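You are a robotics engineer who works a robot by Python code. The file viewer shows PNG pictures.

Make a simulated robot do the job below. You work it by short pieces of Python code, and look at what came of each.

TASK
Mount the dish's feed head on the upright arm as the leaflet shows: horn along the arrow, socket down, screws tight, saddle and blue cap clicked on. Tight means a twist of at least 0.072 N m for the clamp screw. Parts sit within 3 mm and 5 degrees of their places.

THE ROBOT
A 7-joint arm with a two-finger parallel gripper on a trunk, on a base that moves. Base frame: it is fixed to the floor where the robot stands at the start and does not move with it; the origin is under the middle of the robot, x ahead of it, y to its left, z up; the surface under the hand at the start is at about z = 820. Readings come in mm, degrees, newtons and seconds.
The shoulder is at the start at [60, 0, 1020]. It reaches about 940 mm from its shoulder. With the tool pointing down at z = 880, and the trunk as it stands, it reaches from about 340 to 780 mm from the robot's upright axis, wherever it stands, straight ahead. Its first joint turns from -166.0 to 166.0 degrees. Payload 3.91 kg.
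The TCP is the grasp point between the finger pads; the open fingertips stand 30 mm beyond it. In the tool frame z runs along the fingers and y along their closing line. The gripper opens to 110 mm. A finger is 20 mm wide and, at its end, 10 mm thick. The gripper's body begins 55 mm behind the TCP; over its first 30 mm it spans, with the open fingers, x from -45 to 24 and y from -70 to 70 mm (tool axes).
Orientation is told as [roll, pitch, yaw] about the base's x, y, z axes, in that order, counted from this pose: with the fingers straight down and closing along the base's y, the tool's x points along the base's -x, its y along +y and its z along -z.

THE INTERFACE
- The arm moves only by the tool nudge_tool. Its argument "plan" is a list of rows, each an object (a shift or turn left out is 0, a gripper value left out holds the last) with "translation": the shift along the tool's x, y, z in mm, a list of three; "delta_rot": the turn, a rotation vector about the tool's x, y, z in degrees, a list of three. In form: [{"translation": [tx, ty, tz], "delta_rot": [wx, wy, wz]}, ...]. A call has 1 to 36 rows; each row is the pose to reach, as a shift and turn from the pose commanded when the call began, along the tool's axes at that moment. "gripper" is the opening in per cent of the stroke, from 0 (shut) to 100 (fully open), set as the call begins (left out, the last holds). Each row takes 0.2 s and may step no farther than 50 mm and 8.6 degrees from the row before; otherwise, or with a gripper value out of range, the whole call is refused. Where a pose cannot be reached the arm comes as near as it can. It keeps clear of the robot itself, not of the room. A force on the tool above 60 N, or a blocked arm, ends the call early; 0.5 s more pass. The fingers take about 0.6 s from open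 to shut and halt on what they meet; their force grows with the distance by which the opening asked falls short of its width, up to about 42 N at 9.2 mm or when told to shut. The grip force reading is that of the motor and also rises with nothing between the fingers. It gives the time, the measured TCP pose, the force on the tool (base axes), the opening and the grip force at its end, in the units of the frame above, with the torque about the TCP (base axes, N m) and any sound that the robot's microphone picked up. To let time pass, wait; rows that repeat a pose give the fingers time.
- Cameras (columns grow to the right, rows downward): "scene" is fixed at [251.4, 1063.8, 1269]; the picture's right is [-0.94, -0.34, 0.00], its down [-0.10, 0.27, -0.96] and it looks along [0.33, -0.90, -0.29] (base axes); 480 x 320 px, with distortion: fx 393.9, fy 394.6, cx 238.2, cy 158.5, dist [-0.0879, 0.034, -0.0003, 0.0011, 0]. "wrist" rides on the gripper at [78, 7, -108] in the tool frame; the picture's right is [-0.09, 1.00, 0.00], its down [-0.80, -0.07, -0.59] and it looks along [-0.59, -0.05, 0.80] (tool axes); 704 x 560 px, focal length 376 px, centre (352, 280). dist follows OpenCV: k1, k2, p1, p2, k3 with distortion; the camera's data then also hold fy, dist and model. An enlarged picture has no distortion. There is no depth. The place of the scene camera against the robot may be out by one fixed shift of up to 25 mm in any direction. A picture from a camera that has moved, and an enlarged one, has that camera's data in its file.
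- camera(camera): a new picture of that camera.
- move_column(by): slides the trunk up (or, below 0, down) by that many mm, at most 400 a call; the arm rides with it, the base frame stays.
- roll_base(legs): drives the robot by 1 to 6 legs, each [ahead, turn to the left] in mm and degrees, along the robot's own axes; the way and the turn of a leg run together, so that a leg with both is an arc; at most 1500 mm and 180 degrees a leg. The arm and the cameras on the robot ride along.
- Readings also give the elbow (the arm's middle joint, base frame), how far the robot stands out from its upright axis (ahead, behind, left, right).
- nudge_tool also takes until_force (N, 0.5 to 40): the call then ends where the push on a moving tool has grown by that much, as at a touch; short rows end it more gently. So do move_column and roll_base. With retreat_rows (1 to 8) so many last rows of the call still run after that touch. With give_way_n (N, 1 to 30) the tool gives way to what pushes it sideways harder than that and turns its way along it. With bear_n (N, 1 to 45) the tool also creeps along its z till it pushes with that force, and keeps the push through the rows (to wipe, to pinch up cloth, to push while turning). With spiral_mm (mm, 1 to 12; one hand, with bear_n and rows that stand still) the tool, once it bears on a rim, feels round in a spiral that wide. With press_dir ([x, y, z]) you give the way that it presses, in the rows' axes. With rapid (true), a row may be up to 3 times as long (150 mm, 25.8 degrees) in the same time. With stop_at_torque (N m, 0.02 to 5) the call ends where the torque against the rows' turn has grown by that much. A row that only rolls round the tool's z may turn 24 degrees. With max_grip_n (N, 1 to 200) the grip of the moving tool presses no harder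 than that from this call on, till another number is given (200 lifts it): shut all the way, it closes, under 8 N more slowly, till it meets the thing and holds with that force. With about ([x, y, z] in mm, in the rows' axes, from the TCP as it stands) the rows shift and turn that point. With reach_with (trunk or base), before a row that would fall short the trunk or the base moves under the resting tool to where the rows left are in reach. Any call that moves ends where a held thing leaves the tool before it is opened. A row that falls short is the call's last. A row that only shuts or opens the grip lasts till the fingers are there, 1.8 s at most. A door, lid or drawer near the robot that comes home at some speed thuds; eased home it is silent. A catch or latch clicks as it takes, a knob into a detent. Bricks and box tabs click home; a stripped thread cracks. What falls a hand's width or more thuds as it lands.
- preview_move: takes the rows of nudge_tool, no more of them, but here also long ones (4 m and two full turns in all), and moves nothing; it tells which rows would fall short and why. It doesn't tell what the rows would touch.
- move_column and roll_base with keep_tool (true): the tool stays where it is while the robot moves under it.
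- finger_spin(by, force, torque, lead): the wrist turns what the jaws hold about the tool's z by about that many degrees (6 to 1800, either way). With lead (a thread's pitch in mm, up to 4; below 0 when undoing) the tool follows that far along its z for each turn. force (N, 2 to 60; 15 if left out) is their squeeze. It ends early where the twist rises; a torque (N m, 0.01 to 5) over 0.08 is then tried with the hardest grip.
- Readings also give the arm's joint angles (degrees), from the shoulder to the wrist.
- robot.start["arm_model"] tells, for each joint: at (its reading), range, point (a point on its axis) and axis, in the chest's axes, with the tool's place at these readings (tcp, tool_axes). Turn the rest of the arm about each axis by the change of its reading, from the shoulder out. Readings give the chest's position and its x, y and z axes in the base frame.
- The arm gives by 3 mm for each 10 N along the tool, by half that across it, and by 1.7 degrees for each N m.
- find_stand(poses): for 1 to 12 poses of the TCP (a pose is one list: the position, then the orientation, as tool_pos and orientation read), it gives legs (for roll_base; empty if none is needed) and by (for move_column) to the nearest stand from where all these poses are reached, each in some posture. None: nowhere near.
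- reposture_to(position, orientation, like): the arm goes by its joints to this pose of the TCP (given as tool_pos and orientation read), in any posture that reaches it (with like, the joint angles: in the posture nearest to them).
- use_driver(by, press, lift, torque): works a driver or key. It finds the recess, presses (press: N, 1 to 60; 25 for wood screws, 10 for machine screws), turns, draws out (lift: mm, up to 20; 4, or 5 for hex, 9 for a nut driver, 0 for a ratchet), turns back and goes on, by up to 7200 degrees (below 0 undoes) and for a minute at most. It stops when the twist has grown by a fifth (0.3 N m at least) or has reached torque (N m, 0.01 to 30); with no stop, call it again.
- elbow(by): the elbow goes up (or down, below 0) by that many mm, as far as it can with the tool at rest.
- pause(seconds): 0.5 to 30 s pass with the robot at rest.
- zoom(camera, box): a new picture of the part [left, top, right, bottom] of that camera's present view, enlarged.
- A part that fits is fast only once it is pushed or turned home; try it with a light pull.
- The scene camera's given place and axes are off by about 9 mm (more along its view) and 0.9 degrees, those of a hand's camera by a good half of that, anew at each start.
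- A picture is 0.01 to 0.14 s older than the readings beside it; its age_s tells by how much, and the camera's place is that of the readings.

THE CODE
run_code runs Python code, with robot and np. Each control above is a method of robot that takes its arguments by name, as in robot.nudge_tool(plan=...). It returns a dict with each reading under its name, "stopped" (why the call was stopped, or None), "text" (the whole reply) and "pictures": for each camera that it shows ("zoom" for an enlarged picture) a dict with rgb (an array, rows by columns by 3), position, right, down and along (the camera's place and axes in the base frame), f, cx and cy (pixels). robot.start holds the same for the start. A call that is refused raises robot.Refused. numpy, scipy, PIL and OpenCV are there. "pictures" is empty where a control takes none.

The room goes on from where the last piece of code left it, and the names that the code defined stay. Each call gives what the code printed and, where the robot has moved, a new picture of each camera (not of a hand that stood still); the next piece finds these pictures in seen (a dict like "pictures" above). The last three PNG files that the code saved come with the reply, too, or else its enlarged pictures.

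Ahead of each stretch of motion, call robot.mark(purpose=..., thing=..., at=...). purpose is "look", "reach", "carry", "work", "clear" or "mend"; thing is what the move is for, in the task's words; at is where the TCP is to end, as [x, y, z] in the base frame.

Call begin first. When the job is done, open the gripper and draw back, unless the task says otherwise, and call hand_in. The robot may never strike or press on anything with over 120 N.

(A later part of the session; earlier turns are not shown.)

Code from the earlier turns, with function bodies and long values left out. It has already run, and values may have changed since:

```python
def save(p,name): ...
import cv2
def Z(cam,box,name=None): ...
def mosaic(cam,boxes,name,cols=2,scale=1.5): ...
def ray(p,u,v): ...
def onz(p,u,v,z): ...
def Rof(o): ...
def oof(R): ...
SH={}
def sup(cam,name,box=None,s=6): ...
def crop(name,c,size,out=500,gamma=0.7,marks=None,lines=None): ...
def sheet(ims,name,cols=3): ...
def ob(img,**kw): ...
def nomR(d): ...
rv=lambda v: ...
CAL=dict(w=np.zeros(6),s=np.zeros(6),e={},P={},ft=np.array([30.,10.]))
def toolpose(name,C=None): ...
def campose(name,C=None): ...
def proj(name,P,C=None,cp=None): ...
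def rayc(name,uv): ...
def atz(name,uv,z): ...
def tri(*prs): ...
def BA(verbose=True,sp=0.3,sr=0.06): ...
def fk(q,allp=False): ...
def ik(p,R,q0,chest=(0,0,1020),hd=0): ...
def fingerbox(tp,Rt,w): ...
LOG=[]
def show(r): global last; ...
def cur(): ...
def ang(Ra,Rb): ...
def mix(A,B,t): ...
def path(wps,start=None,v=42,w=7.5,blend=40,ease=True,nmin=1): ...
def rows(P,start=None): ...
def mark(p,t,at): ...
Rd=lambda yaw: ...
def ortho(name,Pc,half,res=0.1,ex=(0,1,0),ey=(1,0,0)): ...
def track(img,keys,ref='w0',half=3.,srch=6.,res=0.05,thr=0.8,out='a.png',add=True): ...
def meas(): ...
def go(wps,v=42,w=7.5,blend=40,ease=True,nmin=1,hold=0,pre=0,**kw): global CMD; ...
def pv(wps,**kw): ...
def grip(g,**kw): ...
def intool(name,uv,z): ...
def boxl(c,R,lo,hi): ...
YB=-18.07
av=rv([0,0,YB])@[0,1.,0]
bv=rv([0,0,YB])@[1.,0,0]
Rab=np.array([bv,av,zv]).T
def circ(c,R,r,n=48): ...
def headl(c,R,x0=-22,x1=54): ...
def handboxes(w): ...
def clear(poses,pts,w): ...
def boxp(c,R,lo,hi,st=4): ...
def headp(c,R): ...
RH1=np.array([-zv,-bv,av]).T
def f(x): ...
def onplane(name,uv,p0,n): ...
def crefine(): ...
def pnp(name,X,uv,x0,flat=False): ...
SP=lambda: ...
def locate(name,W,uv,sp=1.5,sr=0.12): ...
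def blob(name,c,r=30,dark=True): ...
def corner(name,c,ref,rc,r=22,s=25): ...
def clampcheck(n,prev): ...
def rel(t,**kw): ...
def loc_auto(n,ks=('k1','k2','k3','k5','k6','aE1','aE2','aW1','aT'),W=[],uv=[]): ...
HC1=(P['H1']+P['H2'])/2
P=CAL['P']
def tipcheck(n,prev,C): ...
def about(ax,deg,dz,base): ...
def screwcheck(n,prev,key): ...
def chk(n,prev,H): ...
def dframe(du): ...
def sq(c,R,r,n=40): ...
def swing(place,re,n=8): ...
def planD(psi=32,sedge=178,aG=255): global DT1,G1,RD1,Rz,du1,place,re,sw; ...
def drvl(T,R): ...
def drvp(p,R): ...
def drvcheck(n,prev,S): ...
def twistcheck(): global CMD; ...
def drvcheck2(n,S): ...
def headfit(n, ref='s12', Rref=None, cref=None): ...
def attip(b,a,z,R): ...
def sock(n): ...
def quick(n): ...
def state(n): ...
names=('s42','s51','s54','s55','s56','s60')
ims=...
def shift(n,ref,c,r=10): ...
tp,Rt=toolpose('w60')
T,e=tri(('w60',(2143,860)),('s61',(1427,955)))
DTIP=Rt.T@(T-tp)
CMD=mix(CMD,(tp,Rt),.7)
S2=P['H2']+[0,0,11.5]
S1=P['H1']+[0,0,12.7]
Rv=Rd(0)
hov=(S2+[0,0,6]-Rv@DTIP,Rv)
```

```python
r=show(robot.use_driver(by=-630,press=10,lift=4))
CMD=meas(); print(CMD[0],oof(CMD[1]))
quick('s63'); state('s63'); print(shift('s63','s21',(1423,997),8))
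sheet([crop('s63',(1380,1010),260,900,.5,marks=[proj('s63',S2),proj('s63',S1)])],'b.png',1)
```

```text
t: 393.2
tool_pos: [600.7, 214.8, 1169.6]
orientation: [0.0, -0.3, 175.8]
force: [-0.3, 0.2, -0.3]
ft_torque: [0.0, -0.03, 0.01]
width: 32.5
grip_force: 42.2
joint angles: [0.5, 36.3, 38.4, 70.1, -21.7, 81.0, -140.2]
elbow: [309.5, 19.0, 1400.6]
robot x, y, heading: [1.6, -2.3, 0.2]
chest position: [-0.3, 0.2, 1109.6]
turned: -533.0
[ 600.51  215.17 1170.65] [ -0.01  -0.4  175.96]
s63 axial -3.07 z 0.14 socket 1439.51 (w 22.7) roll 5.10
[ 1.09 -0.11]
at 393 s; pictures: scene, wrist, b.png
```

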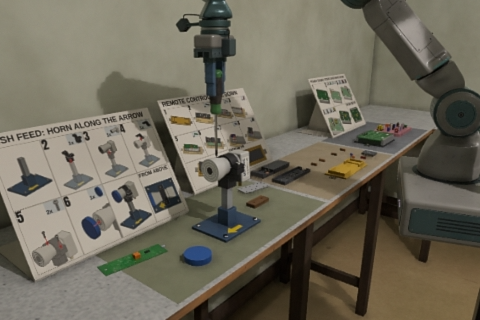

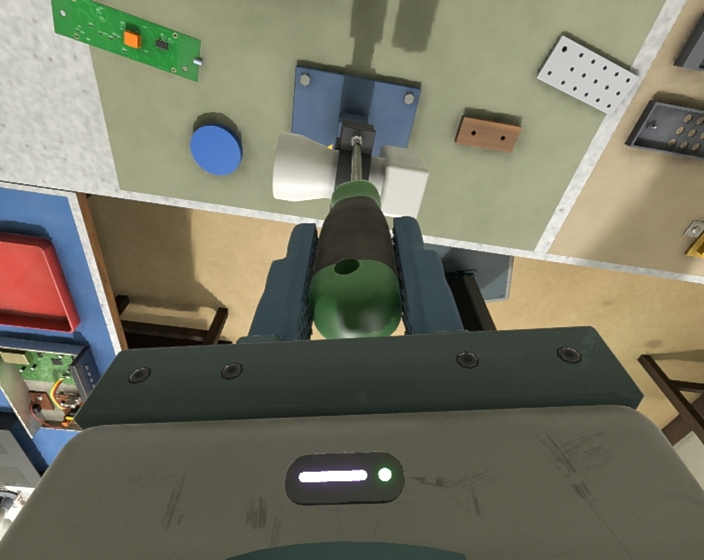

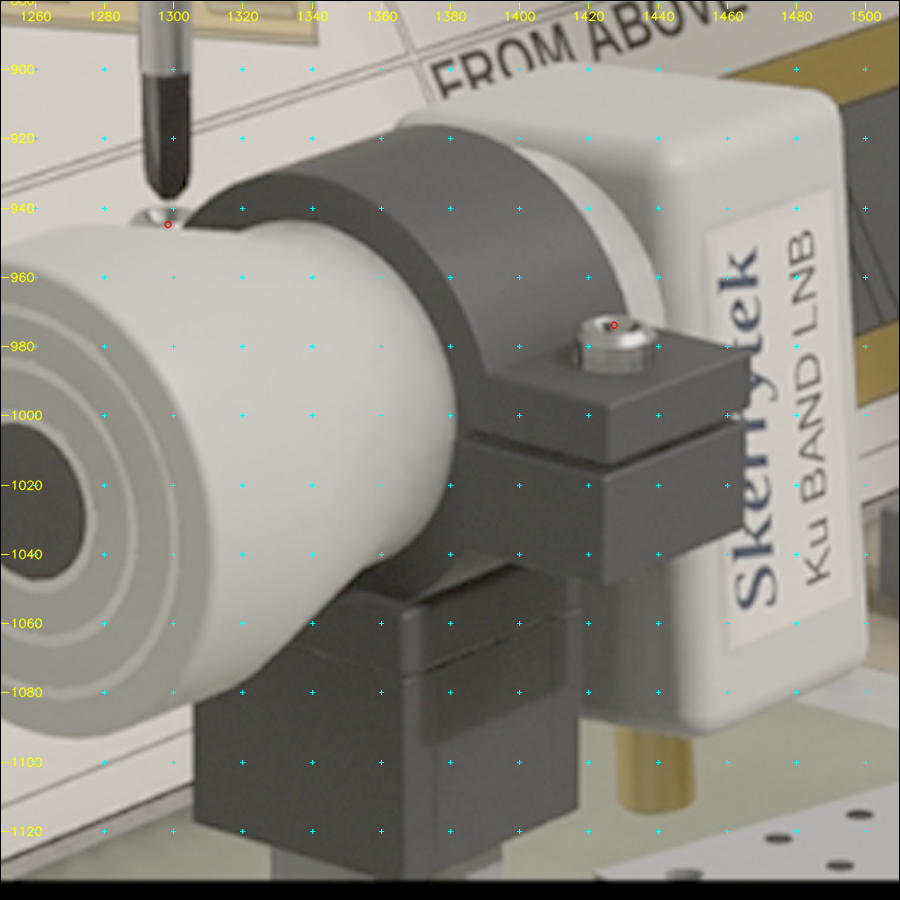

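```python
import inspect
print(CMD)
quick('s40'); print(state('s40'))
```

```text
(array([ 600.51,  215.17, 1170.65]), array([[ 1.  , -0.07, -0.01],
       [-0.07, -1.  ,  0.  ],
       [-0.01, -0.  , -1.  ]]))
s40 axial -3.07 z 0.14 socket 1439.51 (w 22.6) roll 5.10
(np.float64(-3.0703949282847205), np.float64(5.099906372931499), np.float64(1439.5062971386105))
at 393 s; pictures: 1714_zoom.png
```

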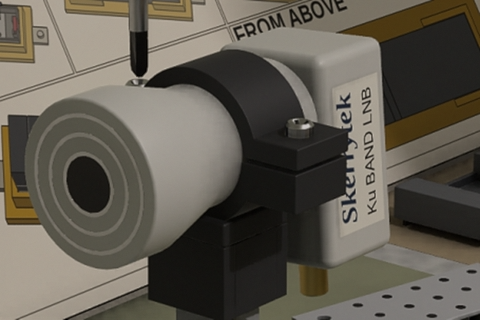

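```python
from PIL import Image
a=robot.camera(camera='scene'); b=robot.camera(camera='wrist')
Image.fromarray(np.asarray(a['pictures']['scene']['rgb']).astype(np.uint8)).resize((1200,800),Image.LANCZOS).save('a.png')
Image.fromarray(np.asarray(b['pictures']['wrist']['rgb']).astype(np.uint8)).save('b.png')
print(b['text'])
for l in LOG[-14:]:
    print('---'); print('\n'.join(x for x in l['text'].split('\n') if not x.startswith(('chest','stands out','trunk travel','elbow')))[:900])
```

```text
taken
---
t: 183.7
tool_pos: [599.4, 214.1, 1173.0]
orientation: [-0.3, 0.5, -145.2]
force: [-0.4, 0.0, -0.8]
ft_torque: [0.02, 0.01, 0.01]
width: 32.4
grip_force: 41.7
joint angles: [-50.3, 39.2, -51.3, 71.4, 30.4, 82.5, 147.3]
robot x, y, heading: [1.6, -2.3, 0.2]
turned: 989.0
---
t: 217.2
tool_pos: [599.0, 213.7, 1164.7]
orientation: [-0.2, 0.3, -67.5]
force: [1.1, -0.5, -0.6]
ft_torque: [0.03, -0.04, -0.05]
width: 32.5
grip_force: 41.4
joint angles: [-35.1, 33.1, -22.3, 71.5, 12.5, 77.9, 81.0]
robot x, y, heading: [1.6, -2.3, 0.2]
turned: 726.0
stopped: the twist has grown
---
t: 218.8
tool_pos: [598.8, 213.3, 1164.7]
orientation: [0.0, 0.4, -71.7]
force: [-0.3, -0.2, -0.2]
ft_torque: [0.01, -0.02, 0.0]
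width: 32.5
grip_force: 41.9
joint angles: [-35.6, 33.0, -23.1, 71.8, 13.0, 77.7, 84.8]
joints allow a turn about the tool's z of: [100.0, -280.0]
robot x, y, heading: [1.6, -2.3, 0.2]
stopped in row 7: the torque grew by the amount asked; the commanded pose is now the measured one
---
t: 221.3
tool_pos: [535.1, 234.2, 1177.6]
orientation: [0.3, -0.1, -11.6]
force: [-0.5, -0.3, -1.4]
ft_torque: [0.03, 0.02, -0.02]
width: 32.5
grip_force: 41.9
joint angles: [-34.1, 23.2, -10.9, 83.3, 4.6, 73.9, 34.4]
joints allow a turn about the tool's z of: [180.0, -220.0]
robot x, y, heading: [1.6, -2.3, 0.2]
---
t: 221.8
tool_pos: [534.4, 233.8, 1175.9]
orientation: [0.3, 0.0, -11.6]
force: [0.0, 0.3, -0.9]
ft_torque: [0.03, 0.0, 0.05]
width: 32.5
grip_force: 41.8
joint angles: [-34.0, 23.3, -10.9, 83.5, 4.6, 73.7, 34.3]
joints allow a turn about the tool's z of: [180.0, -220.0]
robot x, y, heading: [1.6, -2.3, 0.2]
---
t: 280.0
tool_pos: [536.1, 235.8, 1172.0]
orientation: [-0.1, 0.3, -143.1]
force: [0.0, 0.0, -0.6]
ft_torque: [-0.02, 0.01, 0.0]
width: 32.5
grip_force: 42.0
joint angles: [-45.4, 25.1, -27.1, 83.8, 11.8, 73.5, 160.4]
robot x, y, heading: [1.6, -2.3, 0.2]
turned: 898.0
---
t: 301.4
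tool_pos: [536.8, 236.8, 1166.0]
orientation: [-0.1, 0.4, 110.4]
force: [-0.2, -0.1, 0.1]
ft_torque: [0.0, -0.08, 0.03]
width: 32.5
grip_force: 41.9
joint angles: [-11.1, 24.8, 21.6, 84.2, -9.8, 72.8, -76.5]
robot x, y, heading: [1.6, -2.3, 0.2]
turned: 280.0
stopped: the twist has grown
---
t: 313.4
tool_pos: [536.3, 235.2, 1165.8]
orientation: [-0.5, 0.4, 80.5]
force: [-1.6, 1.2, 6.2]
ft_torque: [-0.07, 0.09, 0.02]
width: 32.5
grip_force: 41.7
joint angles: [-15.1, 24.1, 16.1, 84.5, -7.4, 72.3, -48.4]
joints allow a turn about the tool's z of: [270.0, -160.0]
robot x, y, heading: [1.6, -2.3, 0.2]
---
t: 323.2
tool_pos: [515.2, 201.0, 1102.0]
orientation: [-3.4, 0.0, 72.0]
force: [0.1, 0.3, -1.1]
ft_torque: [0.02, 0.02, -0.02]
width: 32.3
grip_force: 41.9
joint angles: [-14.0, 20.7, 13.6, 100.4, -8.6, 57.3, -40.7]
joints allow a turn about the tool's z of: [270.0, -170.0]
robot x, y, heading: [1.6, -2.3, 0.2]
---
t: 326.4
tool_pos: [519.0, 198.2, 1102.7]
orientation: [-2.8, -0.2, 72.0]
force: [-2.7, 0.6, -2.0]
ft_torque: [0.13, 0.46, -0.01]
width: 32.3
grip_force: 41.9
joint angles: [-13.2, 21.4, 13.6, 99.3, -7.9, 58.0, -42.0]
joints allow a turn about the tool's z of: [270.0, -170.0]
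robot x, y, heading: [1.6, -2.3, 0.2]
---
t: 333.9
tool_pos: [523.3, 197.8, 1102.2]
orientation: [-1.9, -0.3, 71.9]
force: [-5.6, 1.6, -1.6]
ft_torque: [0.34, 0.98, 0.03]
width: 32.6
grip_force: 41.7
joint angles: [-12.7, 22.2, 13.8, 98.1, -7.3, 58.9, -42.8]
joints allow a turn about the tool's z of: [270.0, -170.0]
robot x, y, heading: [1.6, -2.3, 0.2]
---
t: 336.1
tool_pos: [538.3, 232.6, 1177.7]
orientation: [0.3, -0.3, 61.9]
force: [0.6, 1.1, -0.6]
ft_torque: [-0.03, -0.01, 0.03]
width: 32.5
grip_force: 41.9
joint angles: [-16.2, 23.8, 13.5, 82.9, -5.2, 73.9, -31.8]
joints allow a turn about the tool's z of: [220.0, -180.0]
robot x, y, heading: [1.6, -2.3, 0.2]
---
t: 338.7
tool_pos: [600.3, 214.6, 1174.4]
orientation: [0.0, 0.4, 0.0]
force: [0.3, -0.1, -1.3]
ft_torque: [-0.02, -0.01, -0.01]
width: 32.5
grip_force: 42.0
joint angles: [-20.9, 31.6, 1.0, 70.2, -0.4, 78.6, 21.9]
joints allow a turn about the tool's z of: [170.0, -210.0]
robot x, y, heading: [1.6, -2.3, 0.2]
---
t: 393.2
tool_pos: [600.7, 214.8, 1169.6]
orientation: [0.0, -0.3, 175.8]
force: [-0.3, 0.2, -0.3]
ft_torque: [0.0, -0.03, 0.01]
width: 32.5
grip_force: 42.2
joint angles: [0.5, 36.3, 38.4, 70.1, -21.7, 81.0, -140.2]
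robot x, y, heading: [1.6, -2.3, 0.2]
turned: -533.0
at 393 s; pictures: a.png, b.png
```

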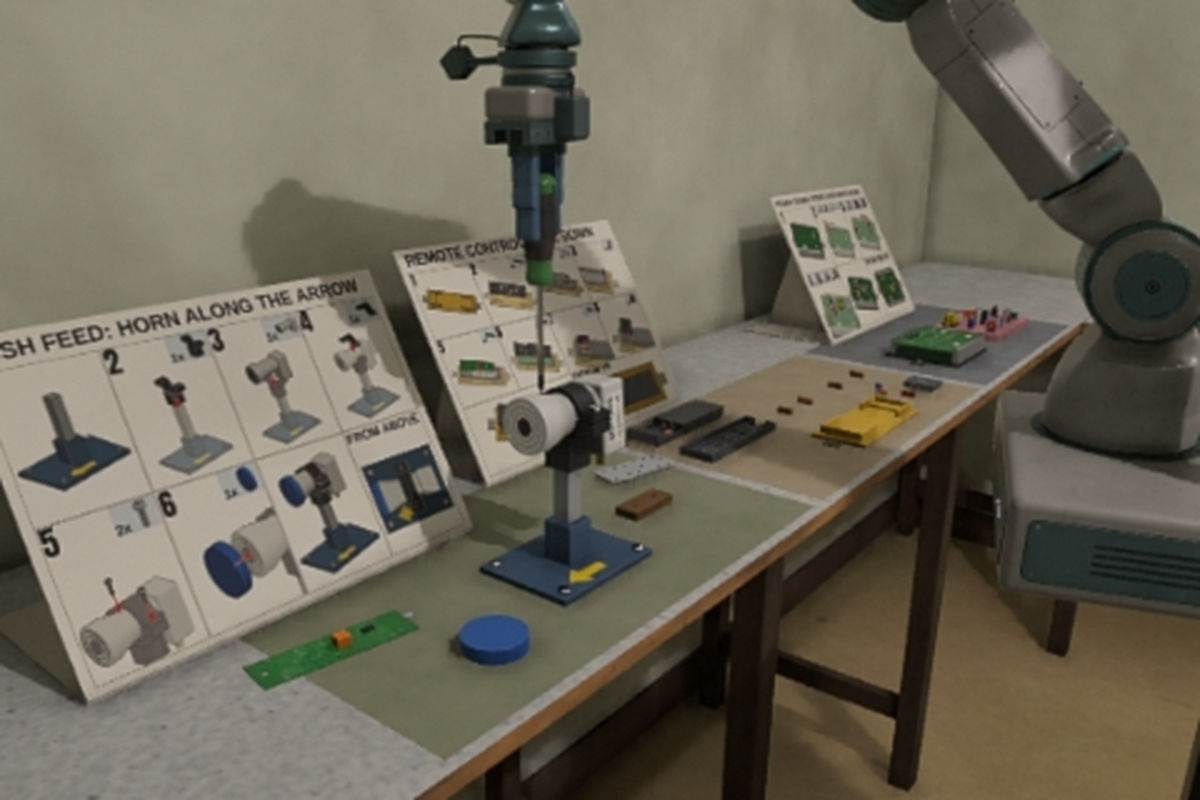

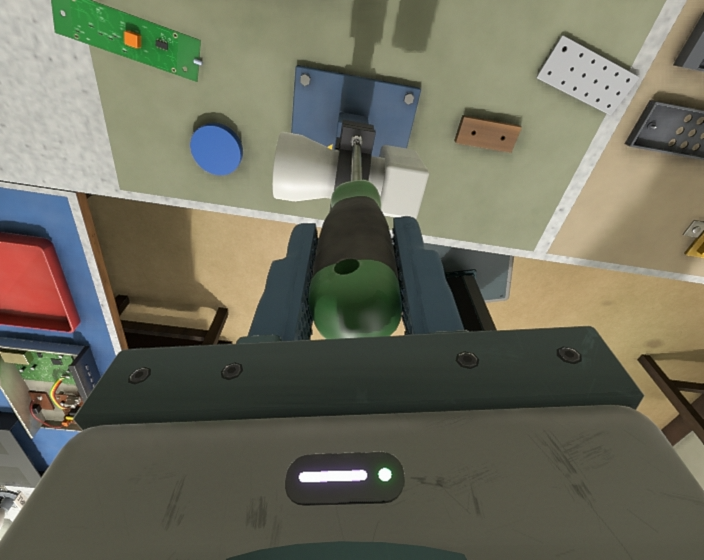

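```python
Rq=rv(bv*4)@Rd(YB+180)
print('tool z in bav',Rq[:,2]@Rab, 'tip now',(CMD[0]+CMD[1]@DTIP-HC1)@Rab)
w=[attip(32,-6,31,mix(CMD,(CMD[0],Rq),.2)[1]),attip(4,-68,31,Rq),attip(0,-68,-4,Rq)]
pv(w,v=25,blend=8)
```

```text
tool z in bav [ 0.    0.07 -1.  ] tip now [32.31 -1.53 13.4 ]
7 every row is in reach
at 393 s; pictures: scene, wrist
```

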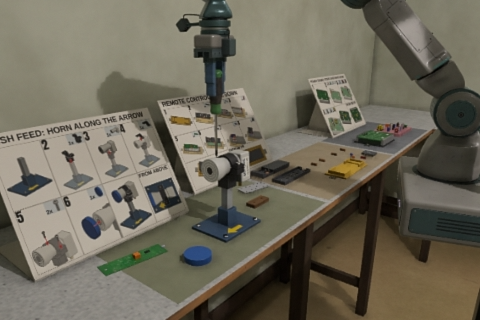

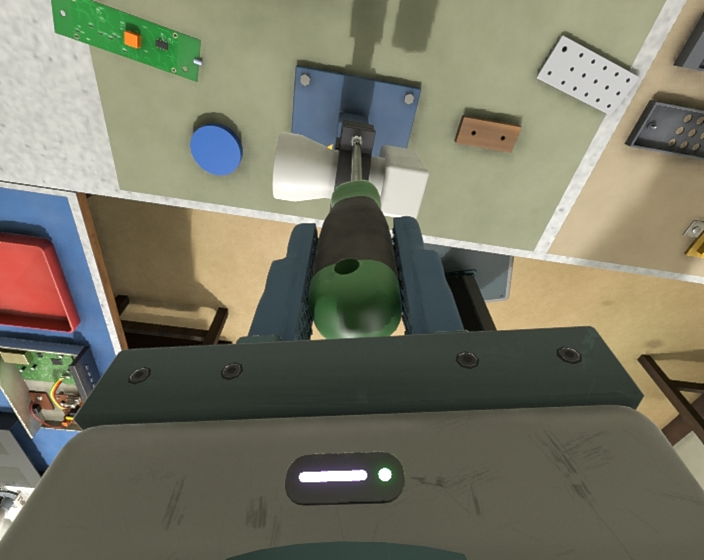

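```python
w=[attip(32,-6,33,mix(CMD,(CMD[0],Rq),.2)[1]),attip(4,-72,35,Rq),attip(0,-69,-4,Rq)]
Pth=path(w,CMD,20,7.5,8,True,1)
T_=np.array([(p+R@DTIP-HC1)@Rab for p,R in Pth]); print(T_)
D_=np.concatenate([np.linspace(T_[i],T_[i+1],20) for i in range(len(T_)-1)])
lo=np.array([-25,-60.5,-52]); hi=np.array([25,-25,24.5])
cl=np.linalg.norm(np.maximum(np.maximum(lo-D_,D_-hi),0),axis=1).min(); print('clear',cl)
assert cl>5.5
mark('mend','feed head',attip(0,-60,-4,Rq)[0])
r=go(w,v=20,blend=8)
if not r['stopped']:
    r=go([attip(0,-60,-4,Rq)],v=2,hold=3,until_force=6)
quick('s41'); state('s41'); print('tip',(meas()[0]+meas()[1]@DTIP-HC1)@Rab, np.array(r['force'])@Rab)
```

```text
[[ 32.18  -3.16  20.54]
 [ 30.55  -9.19  32.48]
 [ 23.97 -24.44  33.5 ]
 [ 17.41 -39.78  33.95]
 [ 10.95 -55.14  34.44]
 [  4.53 -70.1   33.11]
 [  1.93 -70.45  14.82]
 [  0.64 -69.48   2.27]
 [ -0.   -69.    -4.  ]]
clear 8.5
rows 9
t: 395.5
tool_pos: [543.4, 148.2, 1152.1]
orientation: [-4.3, -0.1, 161.9]
force: [-0.6, -0.7, -1.5]
ft_torque: [0.01, -0.03, 0.02]
width: 32.5
grip_force: 42.0
joint angles: [13.7, 22.8, 38.6, 93.5, -11.7, 66.0, -135.0]
elbow: [232.6, -19.7, 1447.3]
joints allow a turn about the tool's z of: [330.0, -80.0]
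robot x, y, heading: [1.6, -2.3, 0.2]
chest position: [-0.4, 0.2, 1109.6]
aim [ 544.07  149.16 1152.92] [ -4.    -0.   161.93] meas [ 543.55  148.55 1153.2 ] [ -4.36  -0.11 161.94]
rows 10
t: 397.6
tool_pos: [547.6, 156.8, 1153.2]
orientation: [-4.2, -0.1, 162.0]
force: [0.0, 0.3, -1.2]
mean force: [-0.05, -0.31, -1.16]
ft_torque: [-0.07, 0.03, -0.01]
width: 32.5
grip_force: 42.0
joint angles: [12.2, 23.7, 38.5, 92.0, -12.4, 66.7, -133.8]
elbow: [239.8, -15.5, 1442.7]
joints allow a turn about the tool's z of: [330.0, -80.0]
robot x, y, heading: [1.6, -2.3, 0.2]
chest position: [-0.3, 0.2, 1109.6]
aim [ 546.87  157.72 1152.92] [ -4.    -0.   161.93] meas [ 547.2   157.6  1153.91] [ -4.18  -0.11 162.01]
s41 axial 2.83 z 0.13 socket 1429.90 (w 22.2) roll 4.85
tip [  0.   -59.47  -2.97] [-0.09  0.29 -1.2 ]
at 398 s; pictures: scene, wrist, 1723_zoom.png
```

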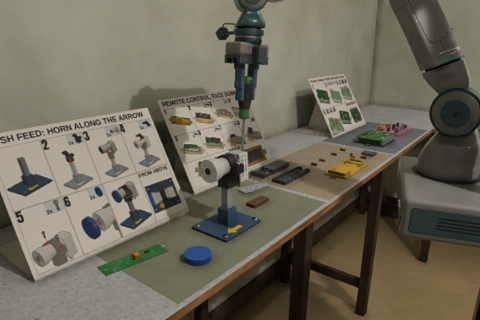

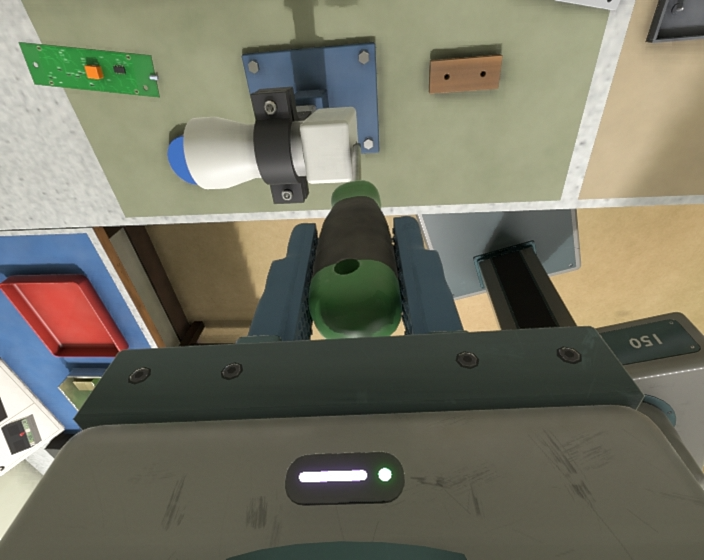

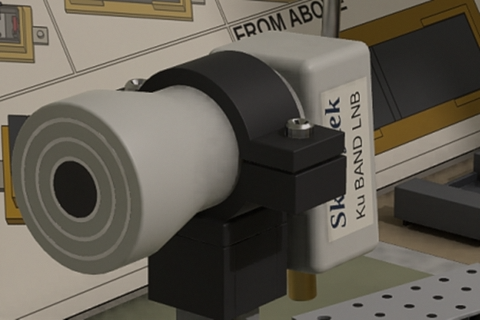

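```python
sup('wrist','w60',[140,20,440,230]); CAL['e']['w60']=np.zeros(6)
Image.fromarray(SH['w60']['rgb'][120:1380,840:2640]).save('a.png')
print(SH['w60']['rgb'].shape)
print({k:np.round((v-HC1)@Rab,1).tolist() for k,v in P.items()})
```

```text
(3360, 4224, 3)
{'H1': [-32.9, 0.1, -0.7], 'H2': [32.9, -0.1, -0.7], 'aE1': [-42.0, -9.9, -151.0], 'aE2': [-29.9, -10.1, -151.1], 'aT': [-36.1, 40.0, -151.1], 'aW1': [-51.0, 20.0, -151.1], 'aW2': [-20.7, 19.8, -151.1], 'bA': [-42.9, -58.0, -147.8], 'bB': [-43.2, 57.8, -147.8], 'bC': [43.0, 58.2, -147.7], 'bD': [43.1, -58.3, -147.8], 'bat': [-18.9, -751.5, -154.1], 'cA': [127.6, -717.1, -153.2], 'cB': [137.4, -693.7, -153.1], 'cC': [214.3, -725.9, -153.2], 'cD': [204.5, -749.4, -153.2], 'ch1': [140.6, -708.8, -153.1], 'ch2': [201.2, -734.2, -153.2], 'horn': [-64.7, -257.9, -37.4], 'k1': [72.3, -283.6, -153.2], 'k2': [99.7, -289.5, -153.2], 'k3': [92.3, -202.1, -153.3], 'k4': [115.6, -207.2, -153.5], 'k5': [113.4, -227.2, -153.2], 'k6': [92.9, -255.4, -153.3], 'm1': [-126.9, -309.8, -159.4], 'm2': [-127.0, -289.9, -159.4], 'pA': [-9.4, -10.2, -30.0], 'pB': [-9.2, 9.6, -30.0], 'pC': [9.8, 9.6, -30.0], 'pD': [9.7, -10.1, -29.9], 'sA': [-69.6, -456.3, -105.7], 'sB': [-86.4, -436.9, -105.7], 'sC': [-23.6, -382.6, -105.7], 'sD': [-6.9, -402.0, -105.7], 'sc1': [20.4, -177.6, -139.7], 'sc2': [20.4, -141.7, -139.6], 'sh1': [-71.5, -441.0, -105.7], 'sh2': [-21.7, -398.0, -105.7], 'tip': [62.7, -613.7, -153.7], 'wA': [5.5, -194.5, -148.8], 'wB': [5.4, -125.1, -148.8], 'wC': [35.1, -125.0, -148.8], 'wD': [35.2, -194.4, -148.8], 'C1': [-32.9, 0.1, 7.6], 'bA3': [-42.9, -58.0, -147.8], 'bD3': [43.1, -58.3, -147.8], 'S14': [-32.9, 0.1, 14.5], 'bA4': [-42.9, -58.0, -147.8], 'bD4': [43.1, -58.3, -147.8]}
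at 398 s; pictures: a.png
```

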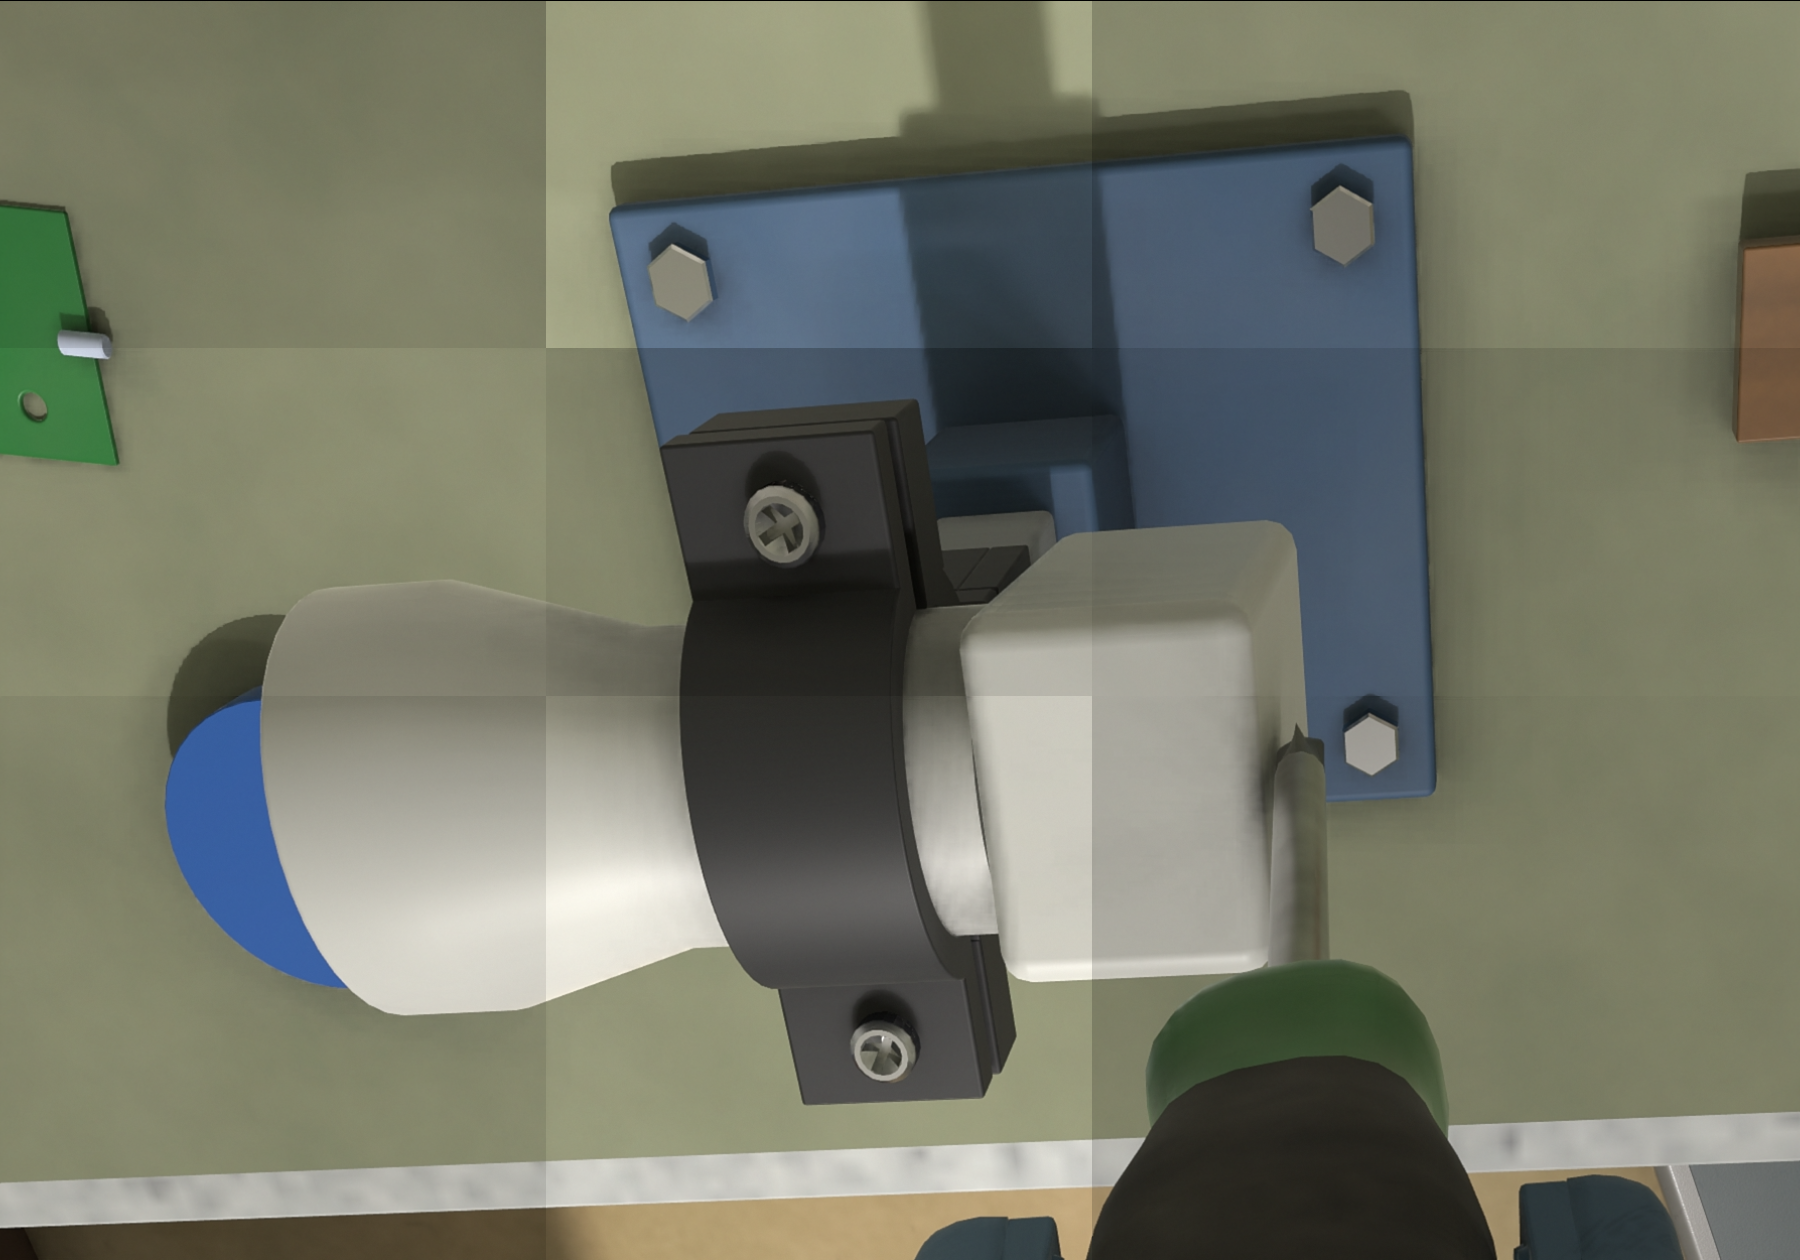

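```python
o=np.array([840,120])
locate('w60',[P['bC'],P['bD'],P['bA'],P['H1']+[0,0,12.7],P['H2']+[0,0,12.7]],[o+[680,282],o+[1343,225],o+[1371,744],o+[880,1053],o+[778,524]],sp=2,sr=0.2)
tp,Rt=toolpose('w60'); print('tip',(tp+Rt@DTIP-HC1)@Rab)
ims=[]
for da in (2.83,):
    L=headl(HC1+da*av,rv(av*4.85)@RH1,x1=50)+boxl(P['H1']*.5+P['H2']*.5,Rab,(-43,-12,0),(43,12,0.01))
    ims.append(crop('w60',o+[800,750],1200,1200,.8,lines=[proj('w60',np.array(l)) for l in L],marks=[proj('w60',tp+Rt@DTIP)]))
sheet(ims,'a.png',1)
```

```text
locate [ 0.61 -0.21  0.16  0.11 -0.17 -0.16] res [-1.4  0.1  1.2 -0.1  0.   0.4 -0.1 -1.4  0.2  0.9]
tip [  0.78 -58.74  -2.48]
at 398 s; pictures: a.png
```

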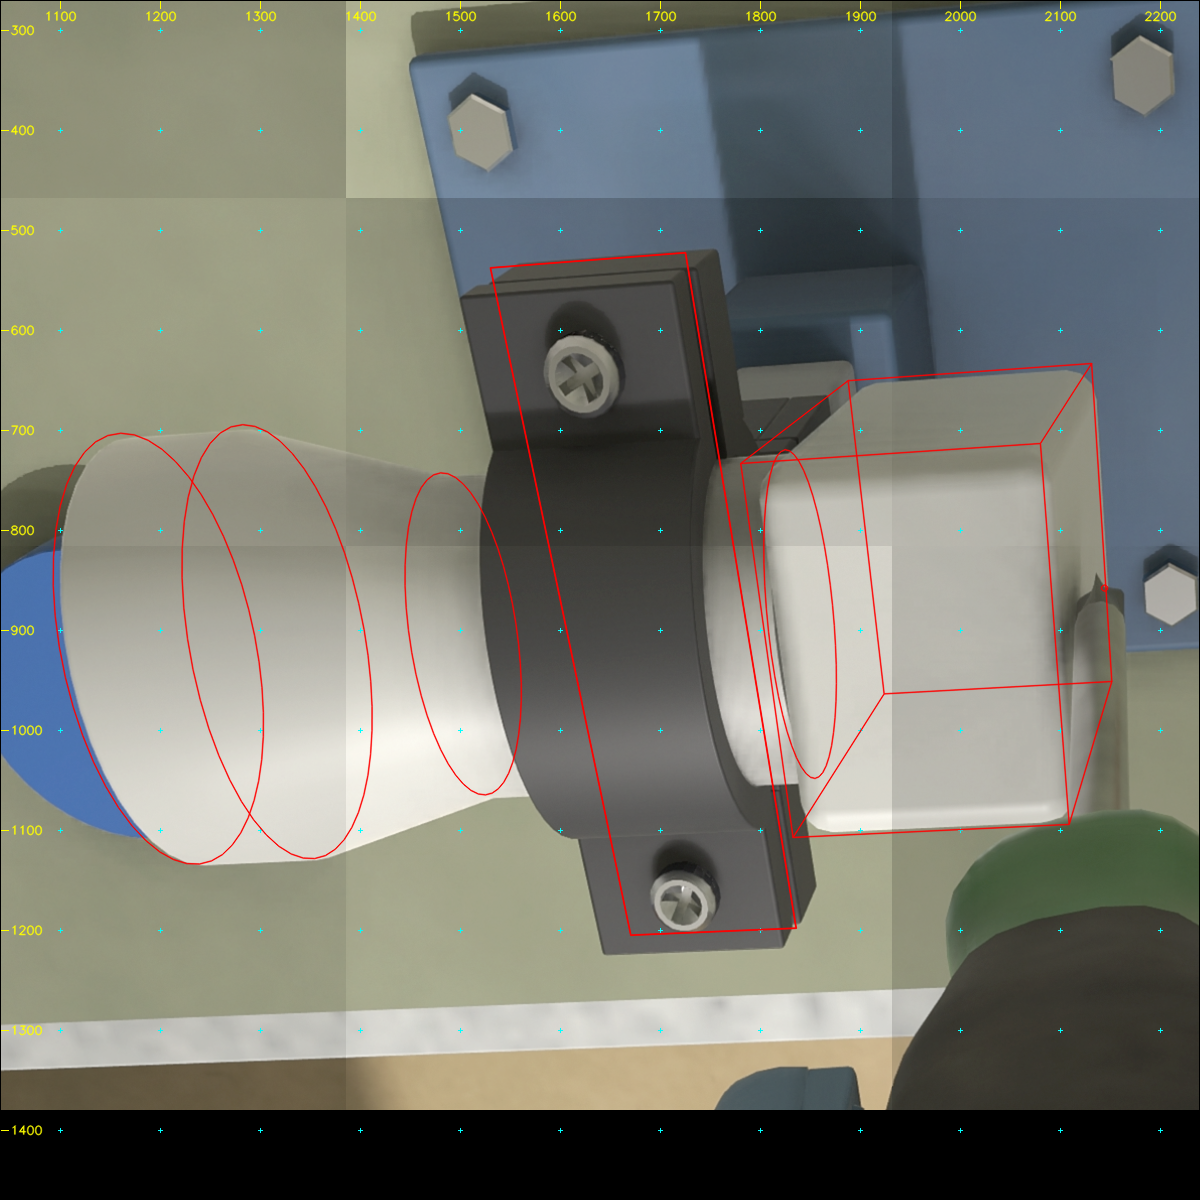

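```python
Rp2=rv(av*-4)@Rd(YB+180)
print(Rp2[:,2]@Rab)
Rm=mix((CMD[0],Rq),(CMD[0],Rp2),.6)[1]
w=[attip(-5,-69,-10,Rq),attip(-38,-68,-40,Rm),attip(-37,-48,-52,Rp2),attip(-33,-39,-54,Rp2)]
Pth=path(w,CMD,14,7.5,6,True,1)
def shaftclear(Pth,boxes):
    Q=[]
    for i in range(len(Pth)-1):
        for t in np.linspace(0,1,8):
            p,R=mix(Pth[i],Pth[i+1],t)
            Q.append([(p+R@(DTIP-[0,0,s])-HC1)@Rab for s in np.arange(0,100,4.)])
    Q=np.array(Q)
    return [np.linalg.norm(np.maximum(np.maximum(np.array(lo)-Q,Q-np.array(hi)),0),axis=-1).min().round(1) for lo,hi in boxes]
BX=[([-26,-55.5,-52],[25,-20.5,24.5]),([-44,-13,-15],[44,13,13]),([-26,-13,-30],[26,13,26]),([-27.5,20,-27.5],[27.5,66,27.5])]
print(np.array([(p+R@DTIP-HC1)@Rab for p,R in Pth])); cl=shaftclear(Pth,BX); print(cl)
assert min(cl)>6
mark('mend','feed head',attip(-24.5,-39,-54,Rp2)[0])
r=go(w,v=14,blend=6)
quick('s42'); state('s42')
sup('wrist','w61',[140,0,440,230]); CAL['e']['w61']=np.zeros(6)
LM=[P['bC'],P['bD'],P['bA'],P['bB'],P['H1']+[0,0,12.7],P['H2']+[0,0,12.7]]
sheet([crop('w61',proj('w61',x),160,400,.8,marks=[proj('w61',x)]) for x in LM],'a.png',3)
```

```text
[ 0.07  0.   -1.  ]
[[ -2.3  -64.14  -6.76]
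 [ -8.6  -68.88 -13.31]
 [-17.47 -68.62 -21.41]
 [-26.34 -68.35 -29.47]
 [-35.16 -67.99 -37.5 ]
 [-37.63 -60.58 -44.48]
 [-37.08 -50.78 -50.3 ]
 [-34.82 -43.09 -53.09]
 [-33.   -39.   -54.  ]]
[np.float64(7.3), np.float64(26.0), np.float64(27.4), np.float64(59.5)]
rows 9
t: 399.9
tool_pos: [514.5, 204.3, 1102.4]
orientation: [-0.3, 4.3, 161.9]
force: [0.9, -0.2, 0.0]
ft_torque: [0.01, -0.01, 0.0]
width: 32.5
grip_force: 42.4
joint angles: [3.4, 23.7, 36.9, 100.7, -20.0, 58.6, -121.0]
elbow: [245.1, 12.4, 1446.0]
joints allow a turn about the tool's z of: [360.0, -80.0]
robot x, y, heading: [1.6, -2.3, 0.2]
chest position: [-0.2, 0.4, 1109.6]
aim [ 514.06  203.57 1102.87] [  0.     4.   161.93] meas [ 514.22  204.73 1102.52] [ -0.33   4.16 161.99]
s42 axial 2.84 z 0.12 socket 1429.89 (w 22.2) roll 4.85
at 400 s; pictures: scene, wrist, a.png
```

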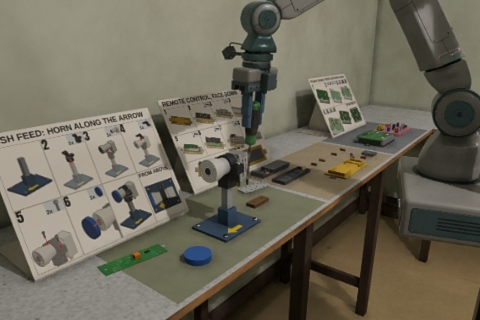

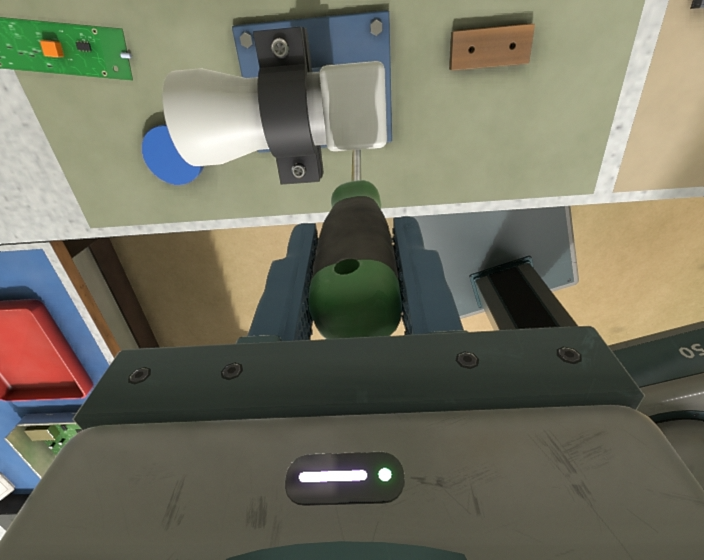

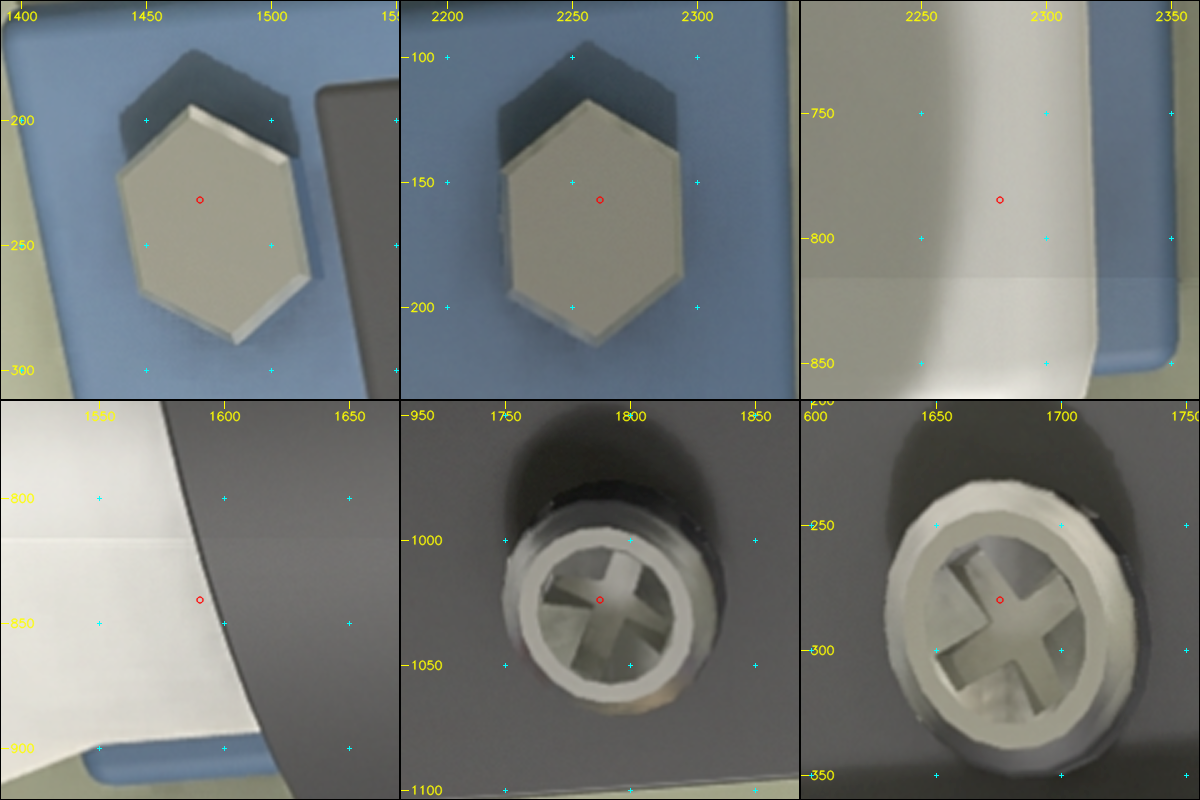

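```python
locate('w61',[LM[0],LM[1],LM[4],LM[5]],[[1476.5,242],[2258,166],[1790.5,1030.2],[1677.5,291.5]],sp=2,sr=0.2)
tp,Rt=toolpose('w61'); print('tip',(tp+Rt@DTIP-HC1)@Rab)
L=headl(HC1+2.0*av,rv(av*4.85)@RH1,x1=50)
sheet([crop('w61',(1650,700),1450,1450,.8,lines=[proj('w61',np.array(l)) for l in L],marks=[proj('w61',tp+Rt@DTIP)])],'a.png',1)
sup('scene','s42b',[225,150,280,200])
sheet([crop('s42b',proj('s42b',tp+Rt@DTIP+[0,0,20]),240,900,.7,marks=[proj('s42b',tp+Rt@DTIP)],lines=[proj('s42b',np.array(l)) for l in L])],'b.png',1)
```

```text
locate [ 0.63 -0.35  1.43  0.01 -0.07 -0.13] res [-1.7  0.3  1.8  0.1 -0.2 -1.1  0.1  0.7]
tip [-32.17 -36.71 -52.84]
at 400 s; pictures: a.png, b.png
```

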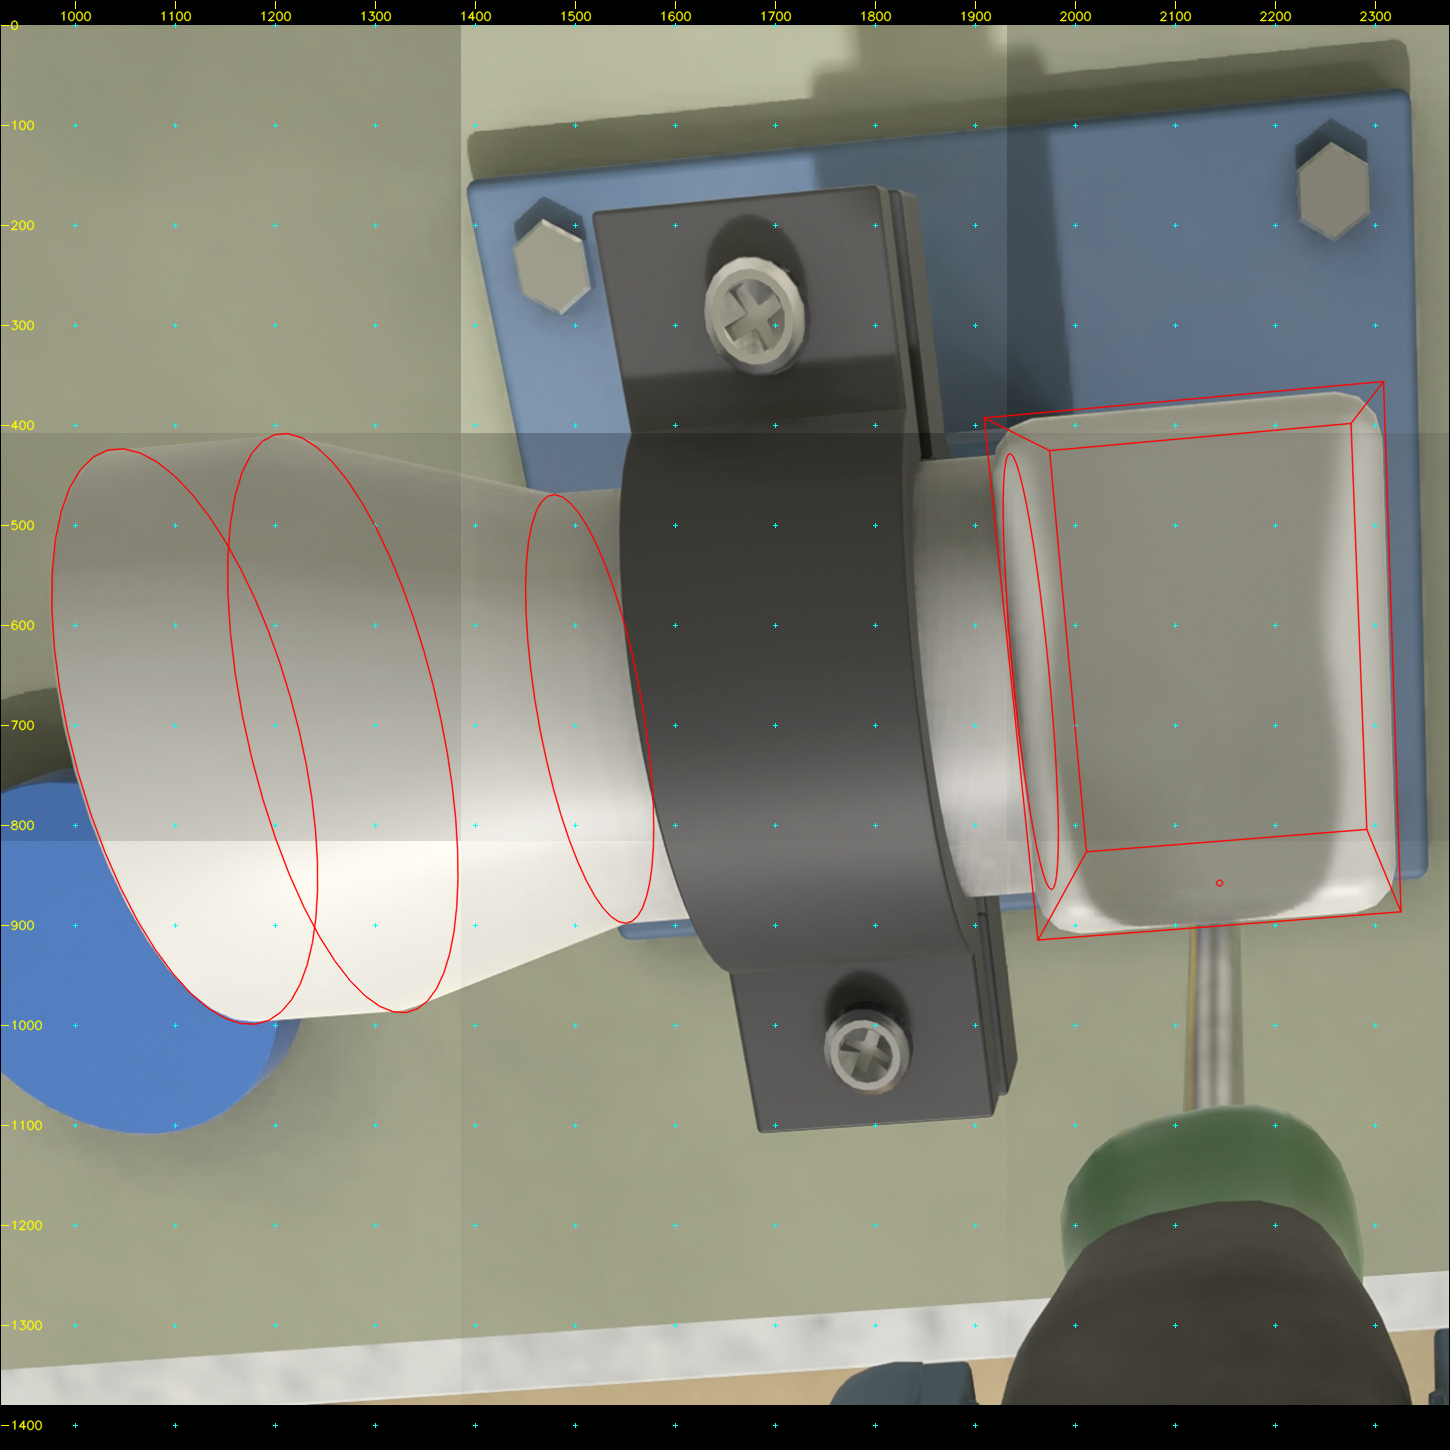

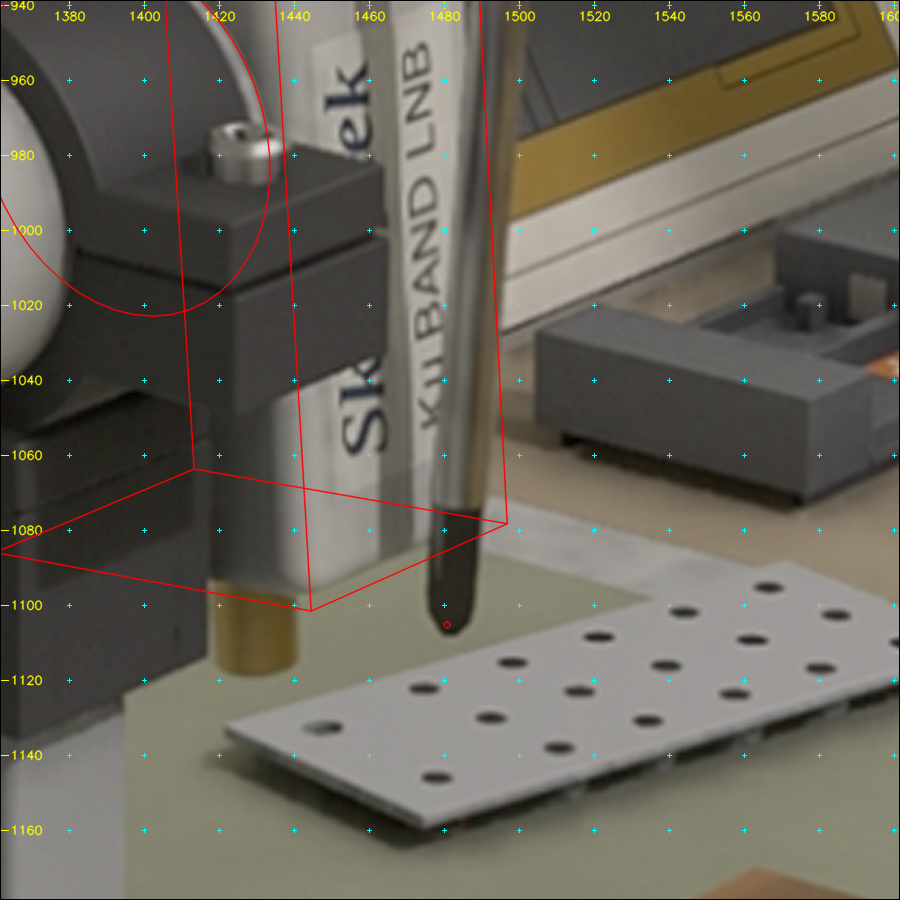

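```python
r=go([(CMD[0]+7.0*bv,CMD[1])],v=1.6,hold=2,until_force=6)
quick('s43'); state('s43'); print('tip',(meas()[0]+meas()[1]@DTIP-HC1)@Rab, np.array(r['force'])@Rab)
```

```text
rows 9
t: 401.8
tool_pos: [521.1, 201.8, 1102.0]
orientation: [-0.3, 4.3, 161.9]
force: [0.0, 0.9, -0.7]
mean force: [0.1, 0.25, -0.63]
ft_torque: [0.02, 0.04, -0.01]
width: 32.5
grip_force: 42.1
joint angles: [3.7, 24.3, 36.8, 99.8, -20.1, 58.9, -121.6]
elbow: [243.8, 9.6, 1443.0]
joints allow a turn about the tool's z of: [360.0, -80.0]
robot x, y, heading: [1.6, -2.3, 0.2]
chest position: [-0.3, 0.3, 1109.6]
aim [ 520.71  201.39 1102.87] [  0.     4.   161.93] meas [ 519.98  202.06 1103.26] [ -0.34   4.2  161.89]
s43 axial 1.63 z -0.24 socket 1426.08 (w 17.2) roll 2.21
tip [-26.36 -37.51 -53.58] [-0.28  0.86 -0.7 ]
at 402 s; pictures: scene, wrist, 1755_zoom.png
```

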